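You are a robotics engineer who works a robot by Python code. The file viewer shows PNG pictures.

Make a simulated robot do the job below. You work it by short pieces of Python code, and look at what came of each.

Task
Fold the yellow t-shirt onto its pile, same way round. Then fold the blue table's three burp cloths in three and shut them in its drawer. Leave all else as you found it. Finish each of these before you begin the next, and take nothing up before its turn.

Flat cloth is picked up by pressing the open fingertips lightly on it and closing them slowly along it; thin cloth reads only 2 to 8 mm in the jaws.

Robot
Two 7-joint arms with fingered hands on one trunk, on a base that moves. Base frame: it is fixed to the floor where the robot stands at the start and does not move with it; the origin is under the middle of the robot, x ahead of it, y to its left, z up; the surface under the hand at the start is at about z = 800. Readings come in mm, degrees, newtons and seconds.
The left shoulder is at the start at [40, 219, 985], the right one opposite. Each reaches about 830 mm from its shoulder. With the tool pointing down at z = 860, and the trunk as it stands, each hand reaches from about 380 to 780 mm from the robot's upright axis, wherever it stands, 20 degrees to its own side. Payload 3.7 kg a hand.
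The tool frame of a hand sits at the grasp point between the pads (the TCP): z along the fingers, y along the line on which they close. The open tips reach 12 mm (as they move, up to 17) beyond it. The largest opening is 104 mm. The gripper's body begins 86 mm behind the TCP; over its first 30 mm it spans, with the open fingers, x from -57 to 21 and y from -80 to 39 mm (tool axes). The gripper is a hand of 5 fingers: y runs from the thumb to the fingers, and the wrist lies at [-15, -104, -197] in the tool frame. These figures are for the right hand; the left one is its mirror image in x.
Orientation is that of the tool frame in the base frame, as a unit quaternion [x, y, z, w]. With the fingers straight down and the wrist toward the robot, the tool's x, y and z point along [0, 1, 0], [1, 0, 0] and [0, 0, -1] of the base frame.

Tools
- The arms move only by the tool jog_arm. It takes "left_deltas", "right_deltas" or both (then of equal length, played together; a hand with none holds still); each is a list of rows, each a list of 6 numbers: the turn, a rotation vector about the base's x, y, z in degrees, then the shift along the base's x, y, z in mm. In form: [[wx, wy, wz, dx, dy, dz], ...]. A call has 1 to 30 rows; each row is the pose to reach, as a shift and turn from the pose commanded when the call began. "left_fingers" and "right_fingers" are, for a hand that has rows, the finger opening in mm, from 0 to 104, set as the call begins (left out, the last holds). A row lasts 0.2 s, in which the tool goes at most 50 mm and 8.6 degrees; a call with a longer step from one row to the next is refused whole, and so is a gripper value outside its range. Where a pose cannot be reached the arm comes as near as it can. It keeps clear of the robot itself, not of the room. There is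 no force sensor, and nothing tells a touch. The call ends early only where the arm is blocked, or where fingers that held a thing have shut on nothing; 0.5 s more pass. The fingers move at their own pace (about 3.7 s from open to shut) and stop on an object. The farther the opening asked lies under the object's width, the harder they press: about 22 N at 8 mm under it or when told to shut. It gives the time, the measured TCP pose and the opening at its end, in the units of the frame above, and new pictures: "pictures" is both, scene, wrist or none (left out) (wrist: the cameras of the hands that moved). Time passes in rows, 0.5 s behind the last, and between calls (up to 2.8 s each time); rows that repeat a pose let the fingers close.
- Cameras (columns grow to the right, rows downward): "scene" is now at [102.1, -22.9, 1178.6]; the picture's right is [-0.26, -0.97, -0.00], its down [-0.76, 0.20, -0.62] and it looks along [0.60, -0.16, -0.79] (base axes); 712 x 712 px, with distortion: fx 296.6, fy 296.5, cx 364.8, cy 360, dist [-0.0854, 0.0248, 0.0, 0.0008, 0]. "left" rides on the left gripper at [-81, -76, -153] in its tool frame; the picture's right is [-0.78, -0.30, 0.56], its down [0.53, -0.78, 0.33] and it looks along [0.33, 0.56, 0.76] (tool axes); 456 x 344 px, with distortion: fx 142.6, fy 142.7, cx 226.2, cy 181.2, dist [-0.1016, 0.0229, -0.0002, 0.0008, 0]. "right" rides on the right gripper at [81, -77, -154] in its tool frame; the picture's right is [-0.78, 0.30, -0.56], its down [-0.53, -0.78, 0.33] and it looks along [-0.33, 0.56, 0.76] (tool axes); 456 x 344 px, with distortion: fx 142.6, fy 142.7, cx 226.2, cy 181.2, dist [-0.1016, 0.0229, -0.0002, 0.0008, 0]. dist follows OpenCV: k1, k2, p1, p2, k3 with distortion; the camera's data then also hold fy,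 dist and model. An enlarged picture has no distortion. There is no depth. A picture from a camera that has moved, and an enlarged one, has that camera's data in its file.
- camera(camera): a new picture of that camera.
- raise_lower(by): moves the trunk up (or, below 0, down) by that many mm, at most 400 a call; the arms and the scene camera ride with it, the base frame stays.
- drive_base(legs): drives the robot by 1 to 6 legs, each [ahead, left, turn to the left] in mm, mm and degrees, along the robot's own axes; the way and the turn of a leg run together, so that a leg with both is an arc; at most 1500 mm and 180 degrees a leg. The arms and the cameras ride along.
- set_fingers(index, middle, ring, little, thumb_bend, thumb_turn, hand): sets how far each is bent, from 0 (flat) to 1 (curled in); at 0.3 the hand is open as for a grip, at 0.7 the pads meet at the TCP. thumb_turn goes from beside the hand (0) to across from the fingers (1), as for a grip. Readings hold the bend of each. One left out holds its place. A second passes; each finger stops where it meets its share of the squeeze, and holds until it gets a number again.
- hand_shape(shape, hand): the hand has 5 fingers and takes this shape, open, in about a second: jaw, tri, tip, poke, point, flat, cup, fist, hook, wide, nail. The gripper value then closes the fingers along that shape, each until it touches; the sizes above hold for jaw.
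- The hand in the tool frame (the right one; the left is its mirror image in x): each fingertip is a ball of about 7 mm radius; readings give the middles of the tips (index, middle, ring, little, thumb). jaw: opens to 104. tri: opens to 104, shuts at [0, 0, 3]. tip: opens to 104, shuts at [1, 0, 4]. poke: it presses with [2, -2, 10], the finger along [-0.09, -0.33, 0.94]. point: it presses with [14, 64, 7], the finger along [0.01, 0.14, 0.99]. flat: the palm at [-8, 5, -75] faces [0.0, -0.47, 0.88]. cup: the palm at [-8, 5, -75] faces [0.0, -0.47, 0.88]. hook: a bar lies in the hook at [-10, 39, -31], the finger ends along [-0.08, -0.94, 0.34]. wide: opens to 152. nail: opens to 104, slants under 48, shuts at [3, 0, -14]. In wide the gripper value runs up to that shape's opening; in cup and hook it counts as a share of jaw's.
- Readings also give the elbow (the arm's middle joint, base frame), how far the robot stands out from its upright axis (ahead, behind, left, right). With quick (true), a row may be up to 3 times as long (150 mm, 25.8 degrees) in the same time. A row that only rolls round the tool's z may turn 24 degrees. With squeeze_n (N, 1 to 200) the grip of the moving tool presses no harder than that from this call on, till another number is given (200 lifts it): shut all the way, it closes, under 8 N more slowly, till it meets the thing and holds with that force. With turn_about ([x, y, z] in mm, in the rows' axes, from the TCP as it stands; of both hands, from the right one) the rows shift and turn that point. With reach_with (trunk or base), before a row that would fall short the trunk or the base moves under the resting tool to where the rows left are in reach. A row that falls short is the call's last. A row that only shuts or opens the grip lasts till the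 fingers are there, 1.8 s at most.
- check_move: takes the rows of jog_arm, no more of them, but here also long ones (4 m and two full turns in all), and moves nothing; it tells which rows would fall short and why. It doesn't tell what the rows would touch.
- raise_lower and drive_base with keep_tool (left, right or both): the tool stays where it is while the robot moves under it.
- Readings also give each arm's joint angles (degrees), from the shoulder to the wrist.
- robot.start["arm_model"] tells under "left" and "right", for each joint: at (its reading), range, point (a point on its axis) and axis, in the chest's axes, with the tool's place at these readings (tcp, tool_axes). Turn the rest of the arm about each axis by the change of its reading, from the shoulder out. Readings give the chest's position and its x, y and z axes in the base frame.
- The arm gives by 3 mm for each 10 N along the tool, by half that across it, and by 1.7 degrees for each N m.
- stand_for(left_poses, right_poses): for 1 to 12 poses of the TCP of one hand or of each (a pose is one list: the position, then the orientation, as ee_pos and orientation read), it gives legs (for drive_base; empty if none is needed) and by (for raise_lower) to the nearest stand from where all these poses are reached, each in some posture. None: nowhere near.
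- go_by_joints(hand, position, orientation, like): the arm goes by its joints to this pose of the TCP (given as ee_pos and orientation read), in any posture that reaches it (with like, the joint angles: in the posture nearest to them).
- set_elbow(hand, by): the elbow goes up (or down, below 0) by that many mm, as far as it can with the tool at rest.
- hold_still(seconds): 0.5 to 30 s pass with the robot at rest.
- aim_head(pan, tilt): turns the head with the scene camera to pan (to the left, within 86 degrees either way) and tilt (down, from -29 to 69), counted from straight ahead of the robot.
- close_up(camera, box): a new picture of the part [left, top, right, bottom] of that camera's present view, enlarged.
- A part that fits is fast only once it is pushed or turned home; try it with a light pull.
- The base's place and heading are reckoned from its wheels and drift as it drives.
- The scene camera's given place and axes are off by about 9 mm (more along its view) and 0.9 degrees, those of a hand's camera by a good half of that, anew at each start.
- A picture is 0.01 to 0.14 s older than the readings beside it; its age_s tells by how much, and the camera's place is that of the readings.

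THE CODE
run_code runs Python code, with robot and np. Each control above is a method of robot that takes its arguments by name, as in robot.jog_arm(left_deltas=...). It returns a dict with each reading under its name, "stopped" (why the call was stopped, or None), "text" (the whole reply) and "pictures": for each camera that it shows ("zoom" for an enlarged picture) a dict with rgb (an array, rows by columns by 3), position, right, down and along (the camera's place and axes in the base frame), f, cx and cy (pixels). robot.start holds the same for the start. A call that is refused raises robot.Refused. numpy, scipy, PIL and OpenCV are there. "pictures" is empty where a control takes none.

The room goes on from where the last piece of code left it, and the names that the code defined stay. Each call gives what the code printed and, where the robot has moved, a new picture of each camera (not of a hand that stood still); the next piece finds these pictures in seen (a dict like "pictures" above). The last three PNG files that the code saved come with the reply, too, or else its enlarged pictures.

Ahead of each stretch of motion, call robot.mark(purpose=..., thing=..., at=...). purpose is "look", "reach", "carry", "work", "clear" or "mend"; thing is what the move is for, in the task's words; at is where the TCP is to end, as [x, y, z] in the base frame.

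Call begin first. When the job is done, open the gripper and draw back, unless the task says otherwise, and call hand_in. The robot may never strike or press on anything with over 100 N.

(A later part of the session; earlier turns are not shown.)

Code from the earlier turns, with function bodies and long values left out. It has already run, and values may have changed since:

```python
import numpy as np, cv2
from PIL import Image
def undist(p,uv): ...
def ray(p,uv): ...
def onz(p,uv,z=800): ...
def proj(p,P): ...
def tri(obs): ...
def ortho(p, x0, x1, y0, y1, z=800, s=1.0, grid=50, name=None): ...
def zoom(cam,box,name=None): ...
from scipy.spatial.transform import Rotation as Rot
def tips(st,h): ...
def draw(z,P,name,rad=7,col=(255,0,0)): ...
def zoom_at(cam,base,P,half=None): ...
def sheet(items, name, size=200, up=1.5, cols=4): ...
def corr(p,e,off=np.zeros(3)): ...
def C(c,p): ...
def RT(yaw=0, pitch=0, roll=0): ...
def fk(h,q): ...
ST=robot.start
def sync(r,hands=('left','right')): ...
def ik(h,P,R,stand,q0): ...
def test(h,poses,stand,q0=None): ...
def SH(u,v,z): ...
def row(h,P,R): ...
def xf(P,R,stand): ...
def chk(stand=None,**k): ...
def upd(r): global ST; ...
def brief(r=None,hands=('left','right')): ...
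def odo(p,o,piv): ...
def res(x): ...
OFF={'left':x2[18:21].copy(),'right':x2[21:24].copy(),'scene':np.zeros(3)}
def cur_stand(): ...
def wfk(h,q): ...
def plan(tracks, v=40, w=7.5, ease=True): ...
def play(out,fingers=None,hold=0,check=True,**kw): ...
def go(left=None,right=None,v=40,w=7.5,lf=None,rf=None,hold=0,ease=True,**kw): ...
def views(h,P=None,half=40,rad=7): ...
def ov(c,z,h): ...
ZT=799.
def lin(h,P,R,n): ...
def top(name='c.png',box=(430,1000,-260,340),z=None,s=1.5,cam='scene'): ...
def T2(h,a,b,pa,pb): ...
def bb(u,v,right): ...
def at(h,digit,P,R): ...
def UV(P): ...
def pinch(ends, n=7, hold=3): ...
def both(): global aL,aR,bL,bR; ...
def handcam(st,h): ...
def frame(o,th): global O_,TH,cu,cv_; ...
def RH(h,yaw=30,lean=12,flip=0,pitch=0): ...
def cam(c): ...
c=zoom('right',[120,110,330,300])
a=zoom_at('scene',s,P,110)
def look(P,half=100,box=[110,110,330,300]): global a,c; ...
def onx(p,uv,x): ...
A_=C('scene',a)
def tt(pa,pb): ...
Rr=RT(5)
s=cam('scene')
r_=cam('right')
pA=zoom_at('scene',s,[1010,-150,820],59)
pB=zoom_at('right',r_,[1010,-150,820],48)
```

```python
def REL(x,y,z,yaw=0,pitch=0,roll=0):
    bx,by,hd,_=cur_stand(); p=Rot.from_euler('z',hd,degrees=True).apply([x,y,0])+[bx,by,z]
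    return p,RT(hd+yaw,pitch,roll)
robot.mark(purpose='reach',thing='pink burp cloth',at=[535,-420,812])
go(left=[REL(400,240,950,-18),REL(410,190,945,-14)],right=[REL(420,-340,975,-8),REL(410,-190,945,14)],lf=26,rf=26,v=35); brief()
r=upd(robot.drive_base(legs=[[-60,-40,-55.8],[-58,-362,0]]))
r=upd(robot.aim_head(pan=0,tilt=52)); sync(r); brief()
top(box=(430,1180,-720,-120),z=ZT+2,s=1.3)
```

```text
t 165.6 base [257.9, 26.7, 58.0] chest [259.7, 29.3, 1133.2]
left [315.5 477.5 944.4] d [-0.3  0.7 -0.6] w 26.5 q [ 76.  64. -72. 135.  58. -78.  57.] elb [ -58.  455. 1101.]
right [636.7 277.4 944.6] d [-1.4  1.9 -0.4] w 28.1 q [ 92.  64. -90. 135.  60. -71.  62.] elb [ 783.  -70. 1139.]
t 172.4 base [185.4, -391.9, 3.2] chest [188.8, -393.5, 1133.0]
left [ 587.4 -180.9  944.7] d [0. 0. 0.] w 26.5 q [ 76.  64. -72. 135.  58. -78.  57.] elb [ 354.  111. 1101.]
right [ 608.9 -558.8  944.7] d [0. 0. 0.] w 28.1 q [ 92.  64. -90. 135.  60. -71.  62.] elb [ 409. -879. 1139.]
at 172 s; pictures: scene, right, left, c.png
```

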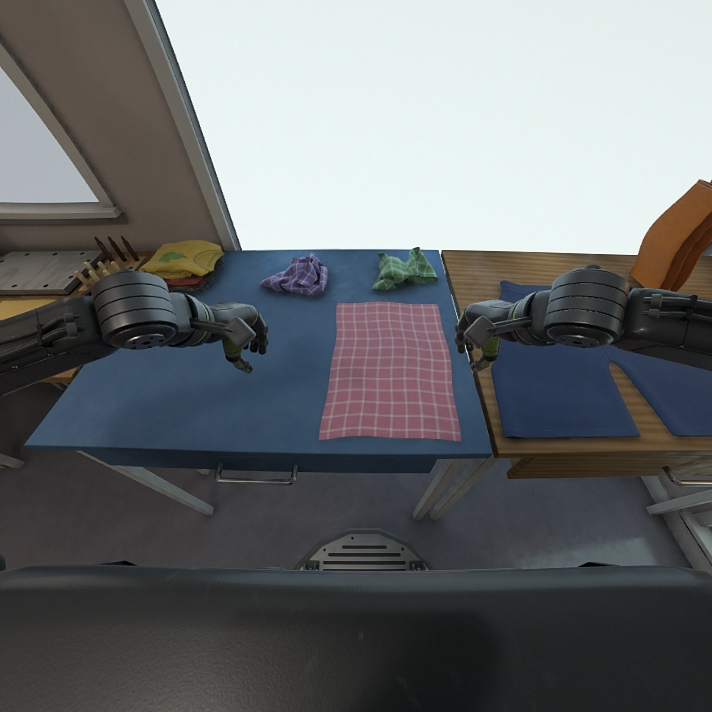

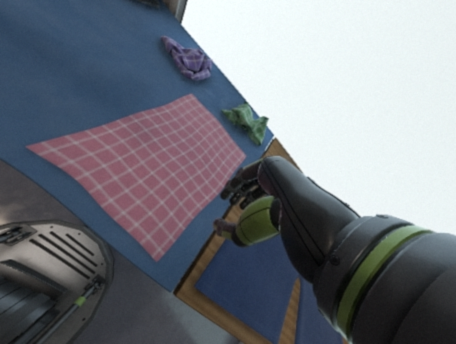

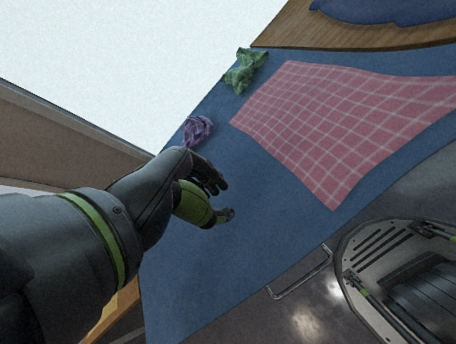

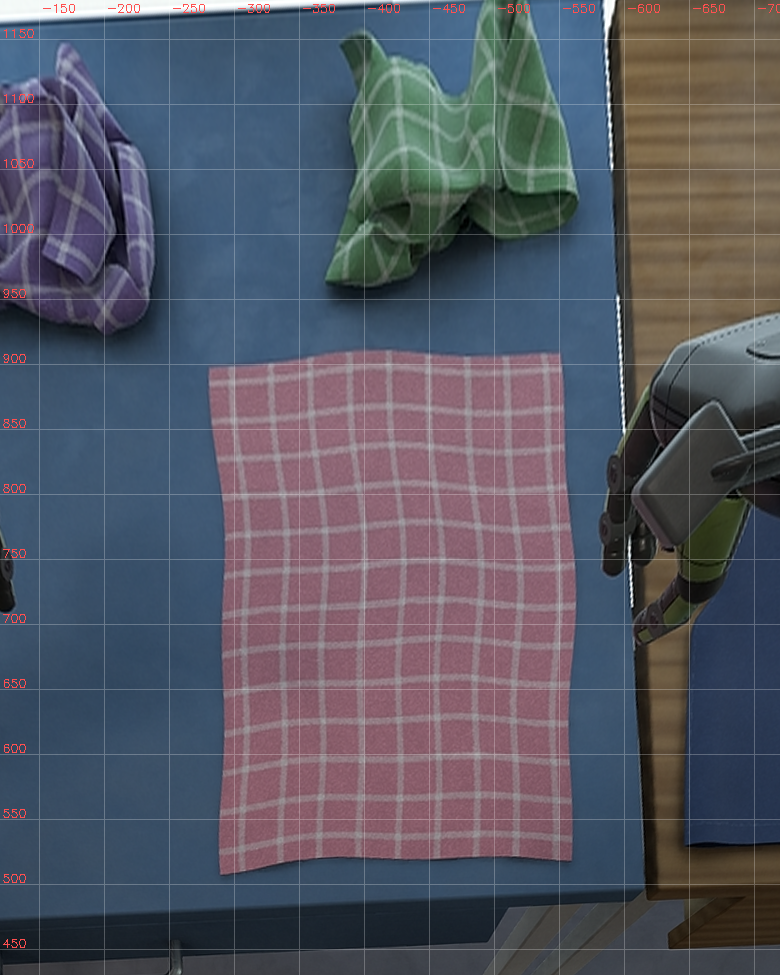

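```python
frame([513,-424.5],1.6)
def RF(h,flip=0,yaw=8): return RH(h,yaw,0,flip)
robot.mark(purpose='reach',thing='pink burp cloth',at=list(SH(24,121,809)))
go(left=[(SH(34,150,880),RF('left',0,10)),(SH(23,121,842),RF('left')),(SH(23,121,822),RF('left'))],
   right=[(SH(36,-128,880),RF('right',0,10)),(SH(25,-125,842),RF('right')),(SH(25,-125,821),RF('right'))],v=[35,22,12]); brief()
both()
for h in('left','right'): print(h,UV(tips(ST,h)+OFF[h]))
```

```text
right hand would fall short: row 4, 5, 6, 7 (row 4: joint 4 at its end (1 is at the shoulder); short by 15.0 mm and 1.0 degrees; another posture of the arm reaches the last pose; with reach_with the robot looks for a place from which the rows are in reach)
left fingertips at the last pose, as now bent (base frame): [[552.0, -311.0, 817.0], [554.0, -294.0, 818.0], [557.0, -277.0, 822.0], [561.0, -263.0, 834.0], [512.0, -301.0, 818.0]]
right fingertips at the last pose, as now bent (base frame): [[560.0, -540.0, 817.0], [563.0, -557.0, 818.0], [565.0, -572.0, 821.0], [570.0, -587.0, 833.0], [520.0, -553.0, 818.0]]
Traceback (most recent call last):
  File "code60", line 5, in <module>
    go(left=[(SH(34,150,880),RF('left',0,10)),(SH(23,121,842),RF('left')),(SH(23,121,822),RF('left'))],
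    ~~^^^^^^^^^^^^^^^^^^^^^^^^^^^^^^^^^^^^^^^^^^^^^^^^^^^^^^^^^^^^^^^^^^^^^^^^^^^^^^^^^^^^^^^^^^^^^^^^^
  File "code16", line 44, in go
    return play(plan(tr,v,w,ease),f,hold,**kw)
  File "code16", line 33, in play
    if 'every row is in reach' not in c['text']: print(c['text']); raise RuntimeError('out of reach')
                                                                   ^^^^^^^^^^^^^^^^^^^^^^^^^^^^^^^^^^
RuntimeError: out of reach
at 172 s; pictures: scene
```

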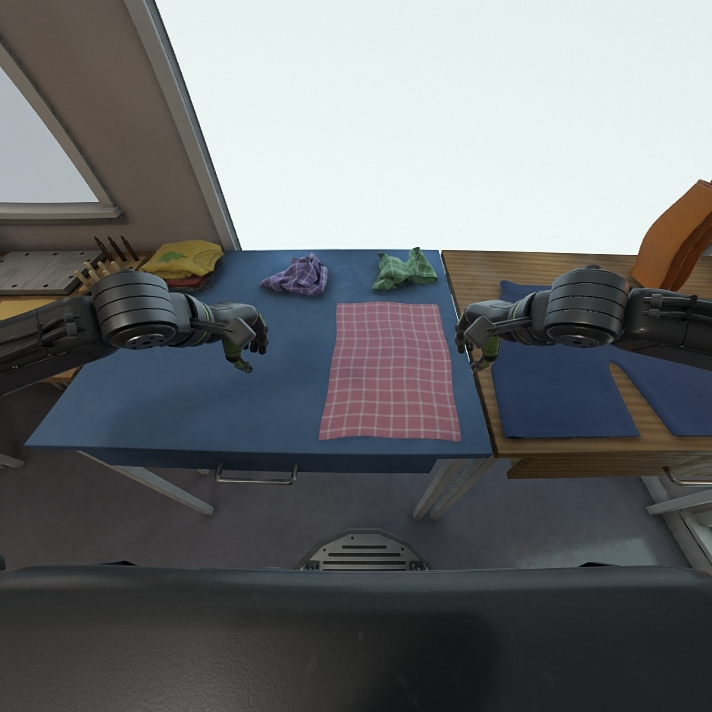

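```python
cs=cur_stand(); print(cs)
for lift in (0,80):
    stand=(cs[0],cs[1],cs[2],cs[3]+lift); print('lift',lift)
    chk(stand,left=[(SH(50,150,850),RF('left',0,10)),(SH(23,121,825),RF('left')),(SH(23,121,808),RF('left')),(SH(55,121,855),RF('left')),(SH(215,121,825),RF('left',-30)),(SH(368,121,808),RF('left'))],
        right=[(SH(50,-128,850),RF('right',0,10)),(SH(25,-125,825),RF('right')),(SH(25,-125,807),RF('right')),(SH(55,-125,855),RF('right')),(SH(215,-125,825),RF('right',-30)),(SH(368,-125,807),RF('right'))])
```

```text
(188.8, -393.5, np.float64(3.2103417595715085), 148.79999999999995)
lift 0
every row is in reach
left fingertips at the last pose, as now bent (base frame): [[897.0, -302.0, 803.0], [899.0, -285.0, 804.0], [902.0, -268.0, 808.0], [906.0, -253.0, 820.0], [857.0, -291.0, 804.0]]
right fingertips at the last pose, as now bent (base frame): [[903.0, -530.0, 803.0], [905.0, -547.0, 804.0], [908.0, -563.0, 807.0], [912.0, -577.0, 819.0], [863.0, -543.0, 804.0]]
lift 80
every row is in reach
left fingertips at the last pose, as now bent (base frame): [[897.0, -302.0, 723.0], [899.0, -285.0, 724.0], [902.0, -268.0, 728.0], [906.0, -253.0, 740.0], [857.0, -291.0, 724.0]]
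right fingertips at the last pose, as now bent (base frame): [[903.0, -530.0, 723.0], [905.0, -547.0, 724.0], [908.0, -563.0, 727.0], [912.0, -577.0, 739.0], [863.0, -543.0, 724.0]]
at 172 s; pictures: scene
```

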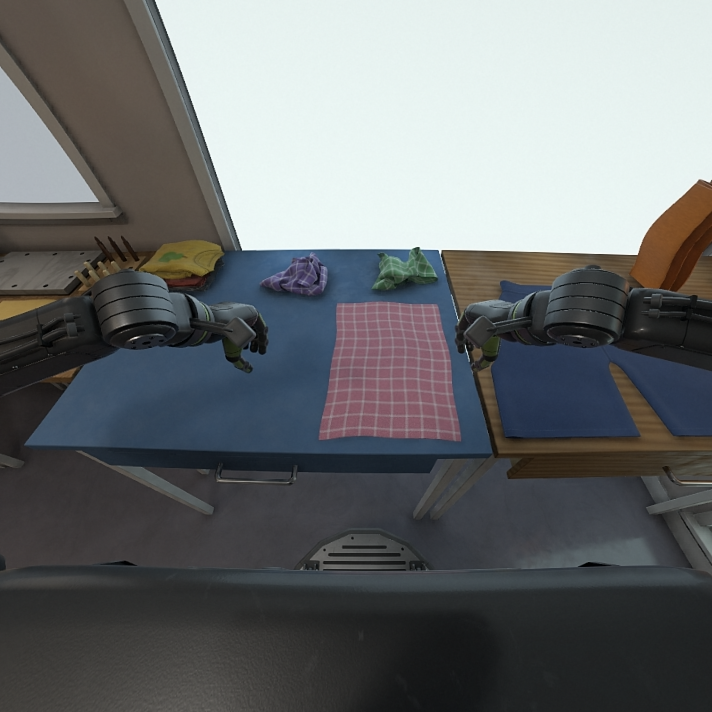

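```python
go(left=[(SH(62,160,875),RF('left',0,10)),(SH(40,126,836),RF('left')),(SH(23,121,821),RF('left'))],
   right=[(SH(66,-128,875),RF('right',0,10)),(SH(42,-125,836),RF('right')),(SH(25,-125,820),RF('right'))],v=[35,22,12]); brief()
both()
for h in('left','right'): print(h,UV(tips(ST,h)+OFF[h]))
```

```text
t 175.3 base [185.4, -391.9, 3.2] chest [188.6, -394.2, 1133.7]
left [ 533.3 -303.   820.3] d [ 0.7 -0.1 -0.7] w 26.5 q [ 59.  38. -88. 136.  23. -92.  84.] elb [ 431.   18. 1000.]
right [ 542.  -549.3  819.9] d [ 0.5 -0.5 -0.1] w 28.1 q [  71.   61. -102.  143.   24.  -76.   87.] elb [ 415. -868. 1074.]
left [[ 41.3 110.2 815.6]
 [ 43.5 127.  816.5]
 [ 47.1 143.5 820.4]
 [ 50.7 159.1 832.3]
 [  0.9 121.6 816.8]]
right [[  44.8 -112.2  816.3]
 [  47.2 -128.2  817. ]
 [  48.9 -144.5  820.1]
 [  53.4 -158.5  832.1]
 [   4.5 -123.3  817. ]]
at 175 s; pictures: scene, right, left, a.png, b.png
```

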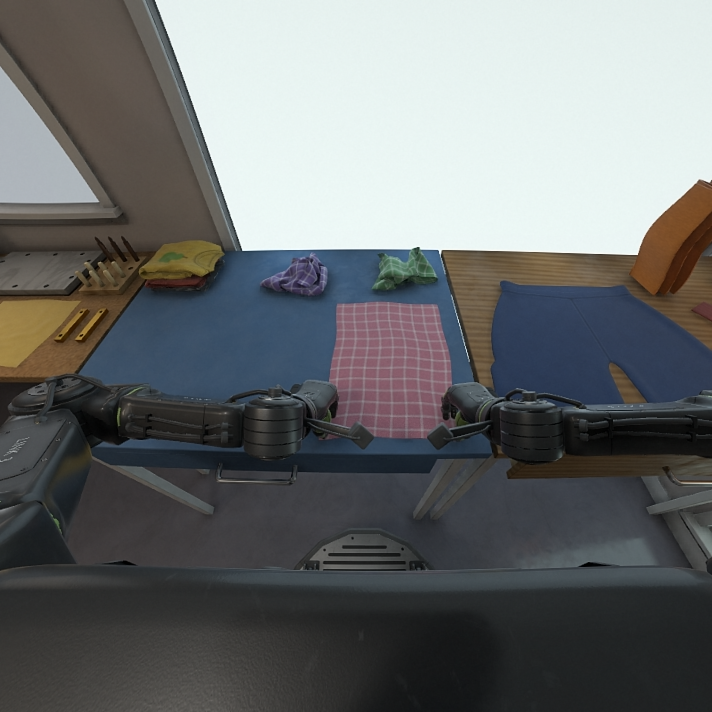

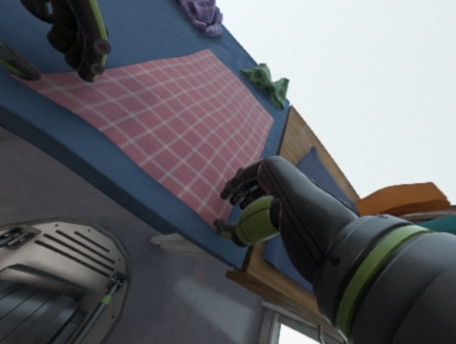

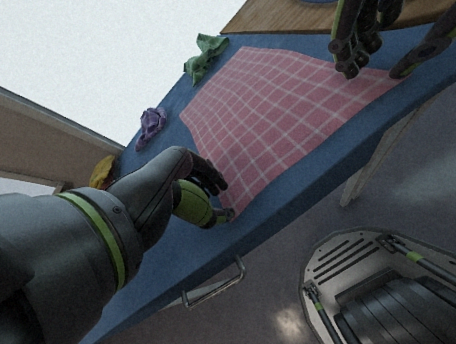

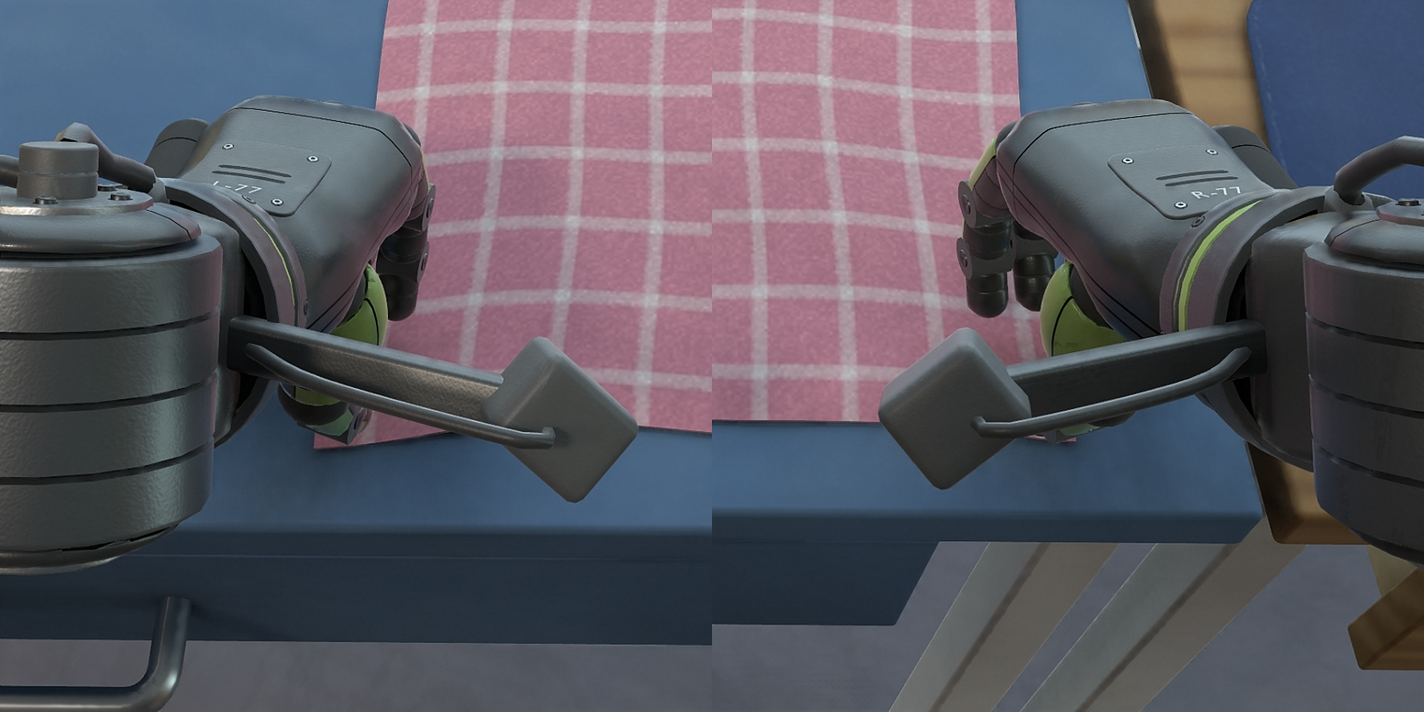

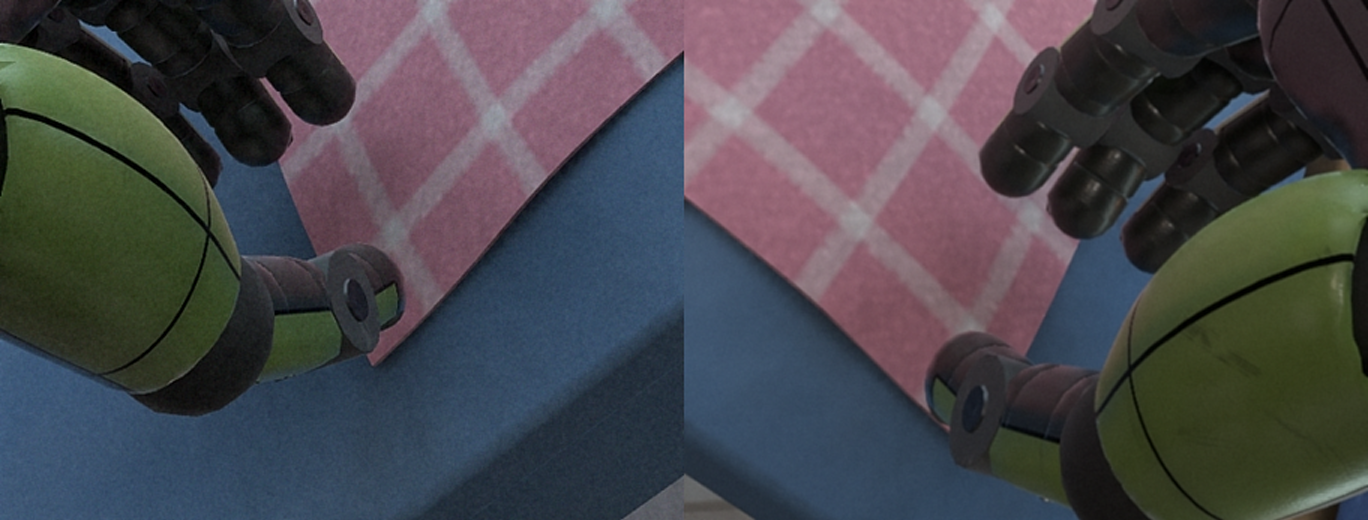

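```python
go(left=[(SH(25,121,808.5),RF('left'))],right=[(SH(25,-124,807),RF('right'))],v=6); brief()
robot.mark(purpose='work',thing='pink burp cloth',at=list(SH(215,121,824)))
pinch({'left':(SH(35,121,808.5),RF('left')),'right':(SH(35,-124,807),RF('right'))},n=5,hold=3); brief()
go(left=[(SH(48,121,845),RF('left',-2)),(SH(85,121,878),RF('left',-8,10))],right=[(SH(50,-124,844),RF('right',-2)),(SH(85,-124,877),RF('right',-8,10))],v=15); brief()
both()
```

```text
t 176.5 base [185.4, -391.9, 3.2] chest [187.4, -394.3, 1133.8]
left [ 534.5 -303.1  811.5] d [-0.1 -0.3  3. ] w 27.5 q [ 58.  38. -89. 135.  22. -91.  84.] elb [428.  18. 996.]
right [ 540.9 -548.2  809.9] d [-0.6 -0.4  2.9] w 24.4 q [  69.   60. -103.  142.   21.  -75.   87.] elb [ 416. -866. 1068.]
t 178.7 base [185.4, -392.0, 3.2] chest [187.5, -394.5, 1133.7]
left [ 544.7 -303.3  811.5] d [ 0.1 -0.7  3. ] w 0.0 q [ 58.  38. -88. 133.  23. -90.  83.] elb [429.  18. 997.]
right [ 550.8 -547.9  809.9] d [-0.6 -0.4  2.9] w 3.6 q [  70.   60. -102.  140.   22.  -74.   86.] elb [ 418. -865. 1069.]
t 181.0 base [185.4, -391.9, 3.2] chest [189.1, -394.1, 1133.0]
left [ 595.1 -301.2  878.2] d [ 0.5 -0.   0.2] w 0.0 q [ 70.  36. -77. 124.  50. -89.  71.] elb [ 457.   13. 1045.]
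right [ 601.2 -545.9  877.9] d [-0.2  0.2  0.9] w 0.6 q [ 85.  58. -94. 130.  56. -72.  70.] elb [ 437. -858. 1116.]
at 181 s; pictures: scene, right, left, a.png, b.png
```

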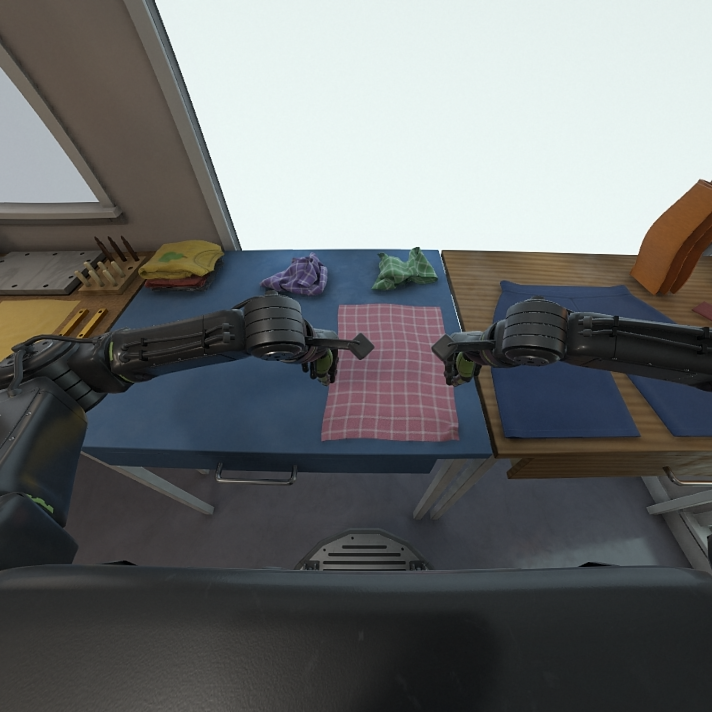

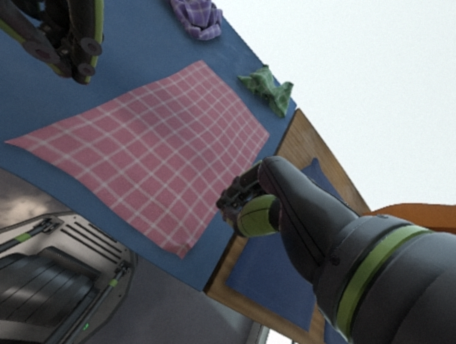

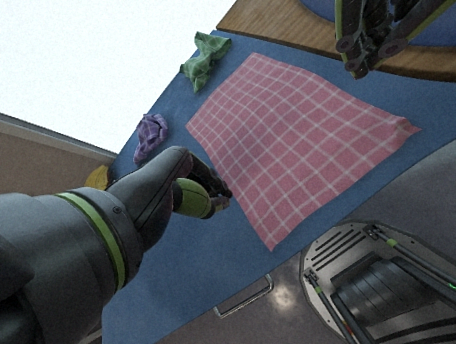

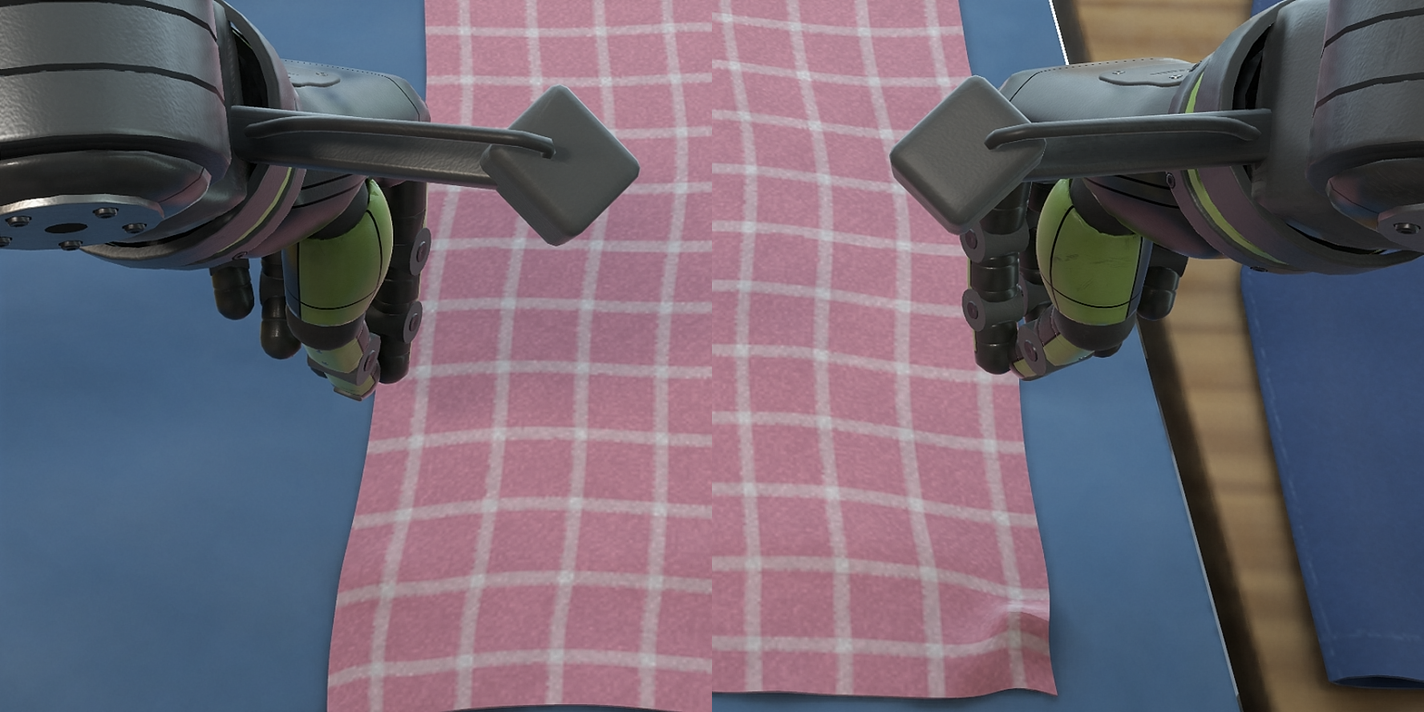

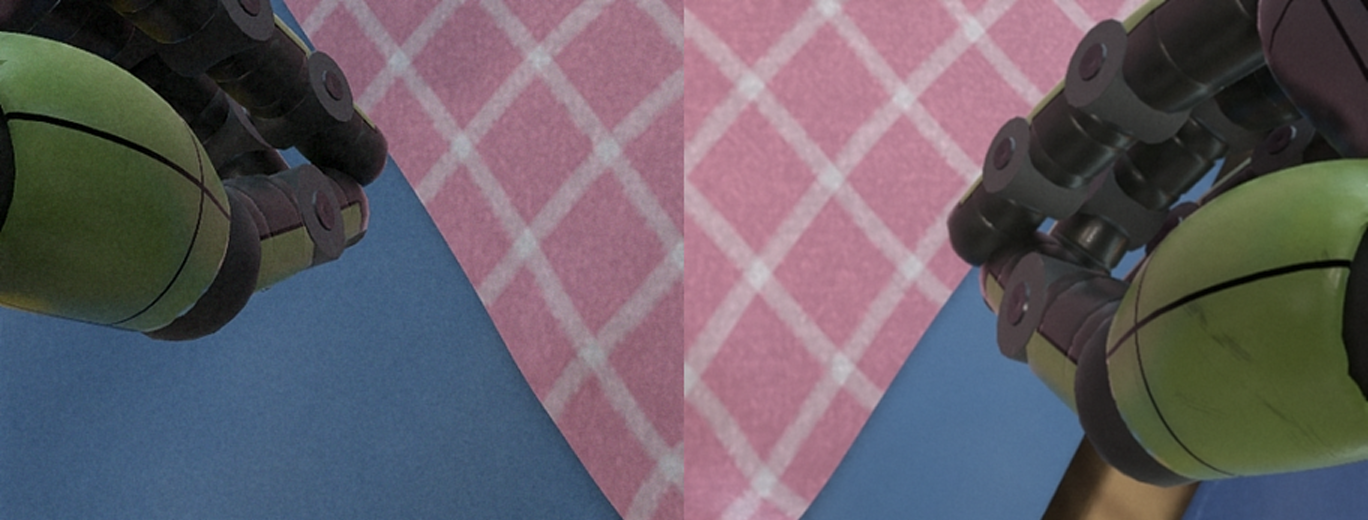

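```python
zz=top(box=(440,960,-620,-220),z=ZT+2,s=2)
def mask(im,col):
    hsv=cv2.cvtColor(im,cv2.COLOR_RGB2HSV).astype(int); r,g,b=[im[...,i].astype(int) for i in range(3)]
    if col=='pink': m=(r>g+12)&(r>b-5)&(b>g-8)
    if col=='green': m=(g>b+4)&(g>r+4)
    if col=='purple': m=(r>g-2)&(b>g+6)
    return m
def corners(zz,col,box,z=None):
    z=ZT+2 if z is None else z
    im=ortho(zz,*box,z,2,grid=0); m=mask(cv2.GaussianBlur(im,(0,0),1),col).astype(np.uint8)
    m=cv2.morphologyEx(m,cv2.MORPH_CLOSE,np.ones((13,13),np.uint8))
    cs_,_=cv2.findContours(m,cv2.RETR_EXTERNAL,cv2.CHAIN_APPROX_NONE); c_=max(cs_,key=cv2.contourArea)[:,0,:]
    P=np.c_[box[1]-(c_[:,1]+.5)/2,box[3]-(c_[:,0]+.5)/2,np.full(len(c_),z)]; Q=UV(P)
    out={n:P[np.argmax(a*Q[:,0]+b*Q[:,1])] for n,a,b in [('NL',-1,1),('NR',-1,-1),('FL',1,1),('FR',1,-1)]}
    for n,p in out.items(): print(n,p[:2],'uv',UV(p)[0][:2])
    return out
cn=corners(zz,'pink',(440,960,-620,-220))
```

```text
NL [ 505.2 -295.8] uv [ -4.2 128.9]
NR [ 520.2 -556.2] uv [   3.6 -131.9]
FL [ 890.2 -287.8] uv [380.9 126.2]
FR [ 896.8 -555.8] uv [ 379.9 -141.9]
at 181 s; pictures: c.png
```

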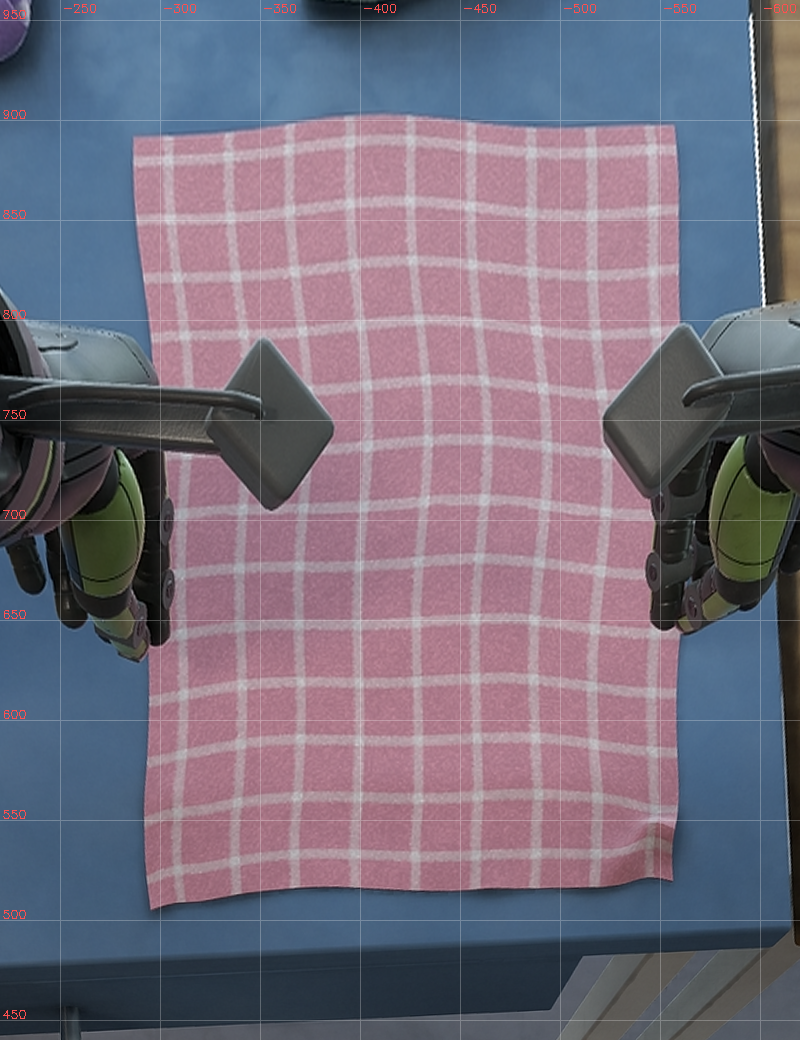

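```python
robot.mark(purpose='mend',thing='pink burp cloth',at=list(SH(33,112,808)))
go(left=[(SH(58,114,850),RF('left',0)),(SH(36,112,826),RF('left',2.5)),(SH(32,112,820),RF('left',2.5))],right=[(SH(62,-119,850),RF('right',0)),(SH(43,-117,826),RF('right',2.5)),(SH(39,-117,819),RF('right',2.5))],lf=42,rf=42,v=11)
go(left=[(SH(32,112,807.5),RF('left',2.5))],right=[(SH(39,-117,806),RF('right',2.5))],v=6); brief()
for h in('left','right'): print(h,UV(tips(ST,h)+OFF[h]))
b1=views('left')[1]; b2=views('right')[1]
pinch({'left':(SH(44,112,807.5),RF('left',2.5)),'right':(SH(51,-117,806),RF('right',2.5))},n=7,hold=3); brief()
for h in('left','right'): print(h,UV(tips(ST,h)+OFF[h]))
both()
Image.fromarray(cv2.resize(np.hstack([b1['rgb'],b2['rgb']]),None,fx=1.5,fy=1.5,interpolation=cv2.INTER_CUBIC)).save('c.png')
```

```text
t 184.5 base [185.4, -391.9, 3.2] chest [186.5, -394.4, 1133.2]
left [ 541.3 -312.1  812. ] d [-0.6 -0.4  4.5] w 42.6 q [ 59.  35. -90. 134.  20. -92.  85.] elb [436.   8. 993.]
right [ 554.3 -540.2  811.3] d [-1.   0.2  5.3] w 42.0 q [  70.   58. -103.  140.   20.  -76.   89.] elb [ 427. -858. 1068.]
left [[ 58.1  99.8 808.5]
 [ 60.4 116.7 808.8]
 [ 63.1 133.1 812.1]
 [ 66.8 147.1 825.5]
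 [  2.4 114.1 808.2]]
right [[  65.3 -102.9  808.2]
 [  67.4 -118.9  808.2]
 [  71.1 -134.4  811.4]
 [  74.9 -149.8  824.1]
 [   9.8 -116.5  807.8]]
t 187.0 base [185.5, -391.9, 3.2] chest [186.9, -394.1, 1133.4]
left [ 554.1 -311.5  811.3] d [ 0.2 -0.2  3.8] w 1.1 q [ 60.  36. -90. 132.  21. -90.  85.] elb [439.   8. 999.]
right [ 567.1 -539.6  811.1] d [-0.1  0.4  5.1] w 0.0 q [  71.   58. -103.  138.   21.  -74.   88.] elb [ 429. -857. 1069.]
left [[ 40.8 105.3 808.1]
 [ 42.4 116.8 808.3]
 [ 47.1 137.6 810.6]
 [ 49.  152.5 823.9]
 [ 27.8 111.5 808.7]]
right [[  49.8 -106.2  808.1]
 [  54.1 -118.2  806.2]
 [  53.4 -138.   809.7]
 [  56.7 -154.6  823.6]
 [  42.2 -110.2  807.4]]
at 187 s; pictures: scene, right, left, a.png, b.png, c.png
```

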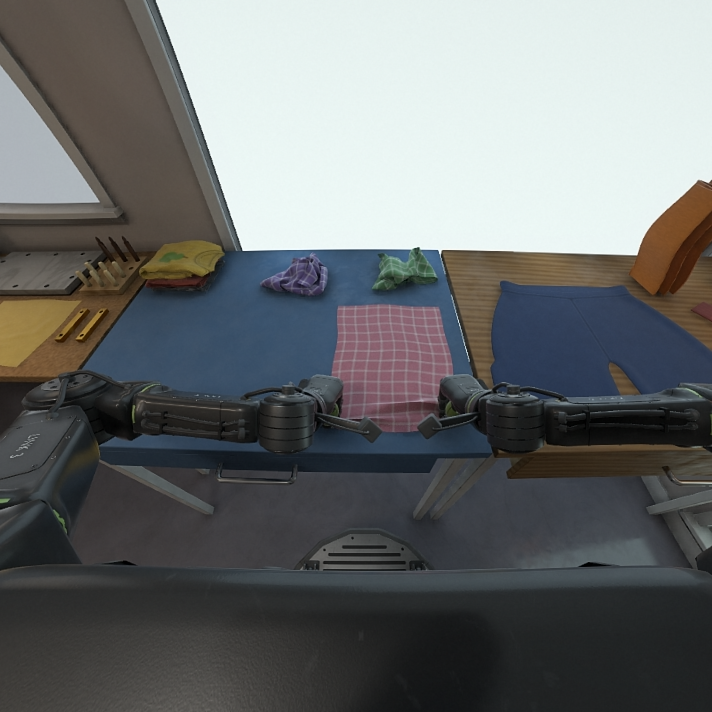

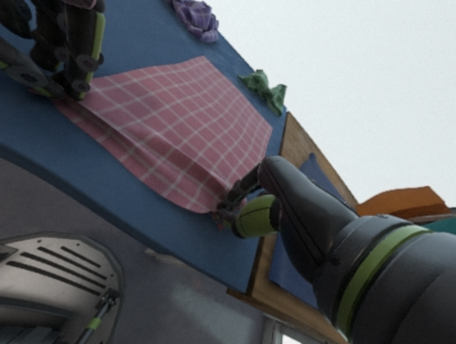

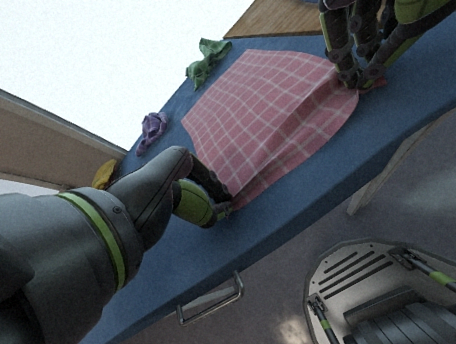

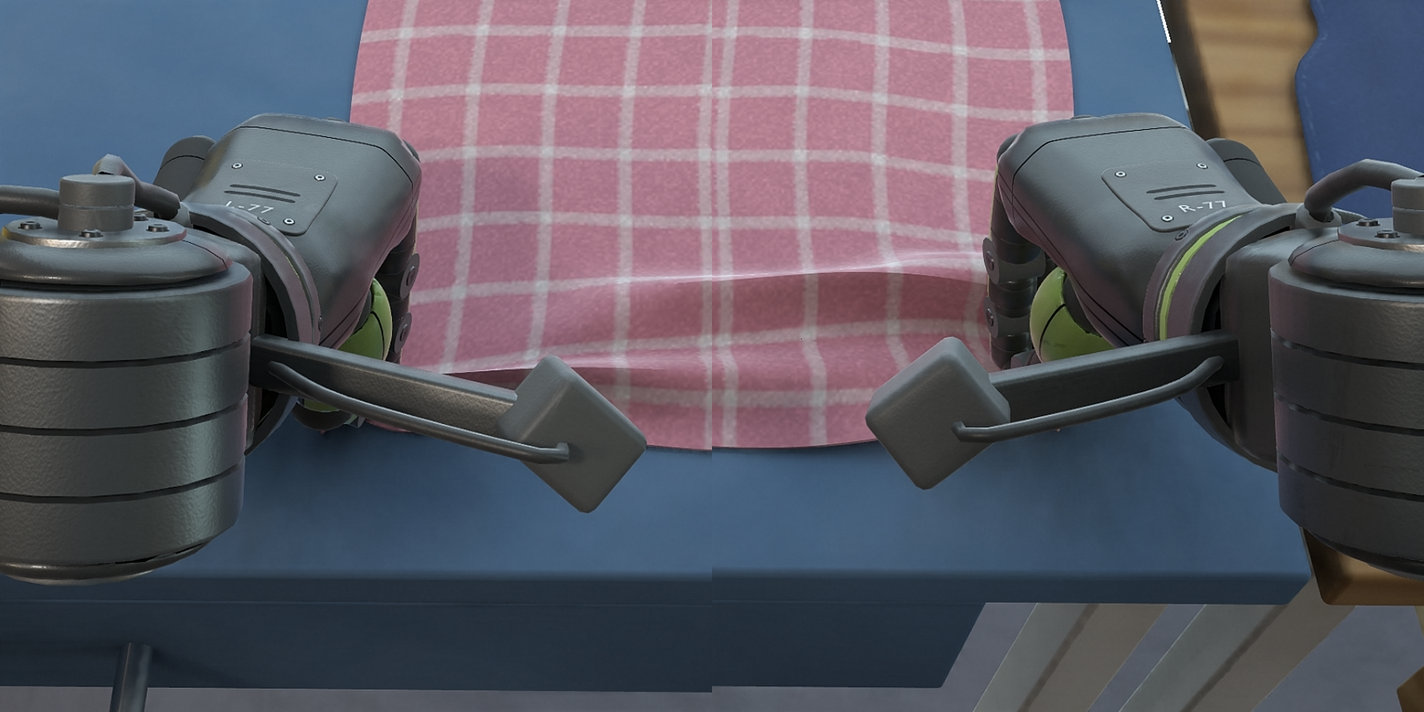

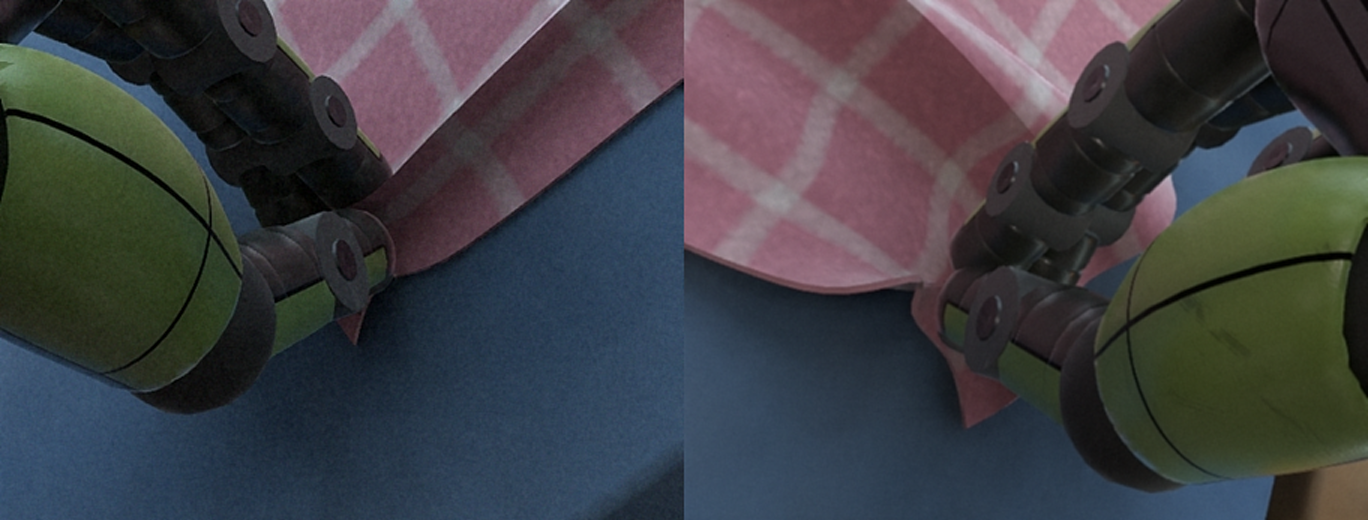

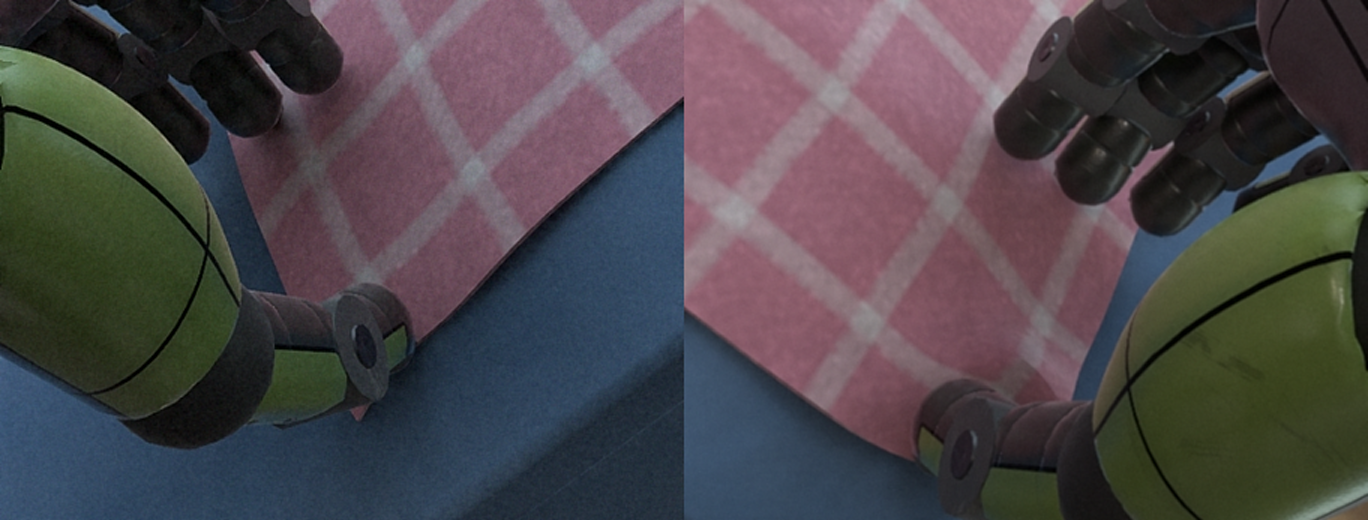

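```python
print(ST['left_fingertips'],ST['left_bend']);print(ST['right_fingertips'],ST['right_bend'])
go(left=[(SH(48,113,830),RF('left',2))],right=[(SH(54,-118,829),RF('right',2))],v=8); brief()
print(ST['left_fingertips'],ST['left_bend']);print(ST['right_fingertips'],ST['right_bend'])
both()
```

```text
[[-4.8, -1.9, 3.1], [6.8, -1.9, 3.0], [28.0, 0.0, 0.9], [43.1, 0.4, -12.3], [-0.5, -15.6, 2.0]] [0.71, 0.72, 0.72, 0.72, 0.62, 1.0]
[[5.5, -0.6, 3.0], [-7.0, 1.9, 5.0], [-26.5, -1.3, 1.4], [-43.5, 0.3, -12.3], [2.6, -8.7, 3.3]] [0.72, 0.71, 0.72, 0.72, 0.68, 1.0]
t 188.6 base [185.4, -391.9, 3.2] chest [189.0, -394.1, 1133.4]
left [ 558.6 -310.5  829.5] d [ 0.8 -0.3 -0.5] w 0.8 q [ 62.  36. -88. 133.  24. -92.  84.] elb [ 443.    9. 1007.]
right [ 570.2 -540.8  828.9] d [-0.1  0.1 -0.1] w 0.0 q [  73.   58. -101.  139.   26.  -75.   86.] elb [ 428. -860. 1078.]
[[-6.8, -1.7, 2.9], [6.8, -1.9, 3.0], [28.0, 0.0, 0.9], [43.1, 0.4, -12.3], [-1.0, -14.2, 0.9]] [0.72, 0.72, 0.72, 0.72, 0.62, 1.0]
[[5.5, 0.7, 2.6], [-7.0, 1.9, 5.0], [-26.5, -1.3, 1.4], [-43.5, 0.3, -12.3], [2.6, -8.7, 3.3]] [0.71, 0.71, 0.72, 0.72, 0.69, 1.0]
at 190 s; pictures: scene, right, left, a.png, b.png
```

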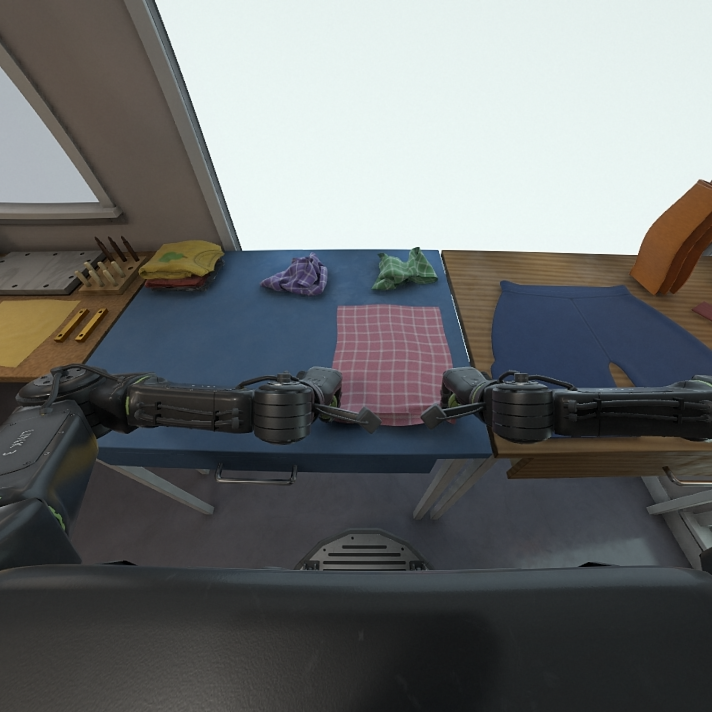

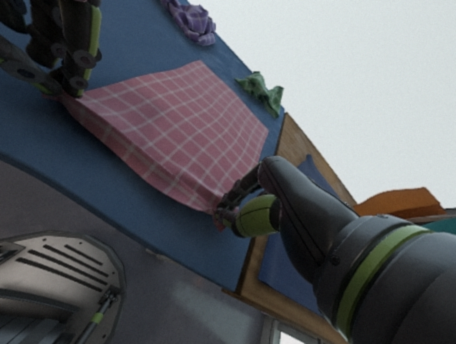

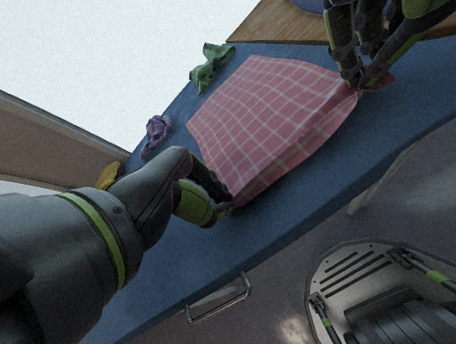

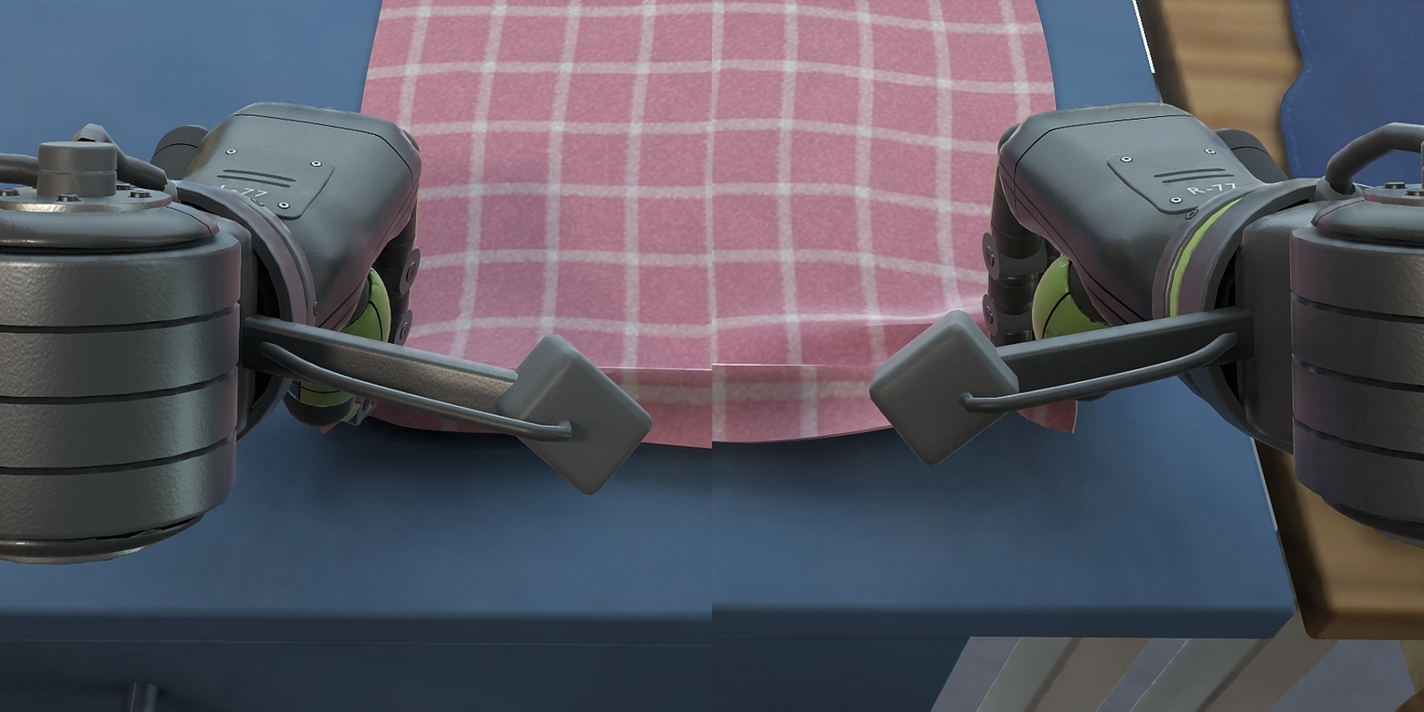

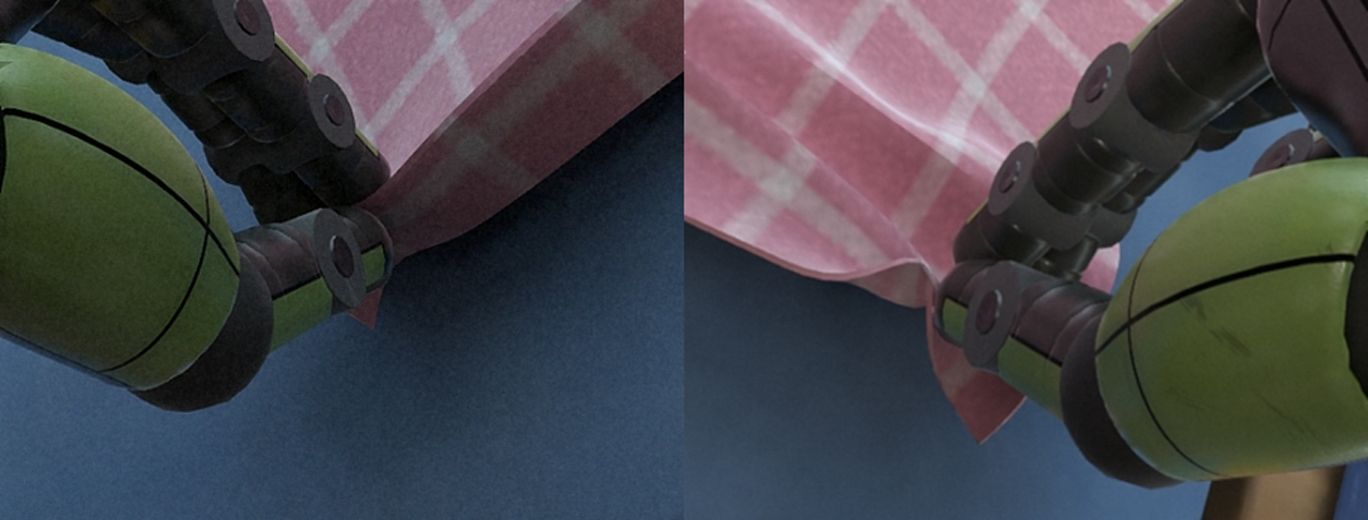

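```python
robot.mark(purpose='work',thing='pink burp cloth',at=list(SH(215,114,826)))
go(left=[(SH(72,115,868),RF('left',-4,10)),(SH(125,116,888),RF('left',-14,14)),(SH(182,116,868),RF('left',-26,18)),(SH(214,116,828),RF('left',-35,20))],
   right=[(SH(76,-121,867),RF('right',-4,10)),(SH(128,-123,887),RF('right',-14,14)),(SH(186,-125,867),RF('right',-26,18)),(SH(218,-125,827),RF('right',-35,20))],v=17); brief()
both(); top(box=(500,960,-620,-220),z=ZT+4,s=2)
```

```text
t 193.5 base [185.4, -391.9, 3.2] chest [190.6, -394.1, 1133.3]
left [ 724.2 -305.1  828.6] d [ 0.5 -2.5  0.6] w 0.0 q [ 73.  15. -74.  57.  79. -83.  22.] elb [ 510.  -93. 1048.]
right [ 734.5 -541.9  828.2] d [0.1 1.5 1.2] w 0.0 q [ 81.  32. -91.  64.  96. -74.  16.] elb [ 523. -746. 1091.]
at 193 s; pictures: scene, right, left, a.png, b.png, c.png
```

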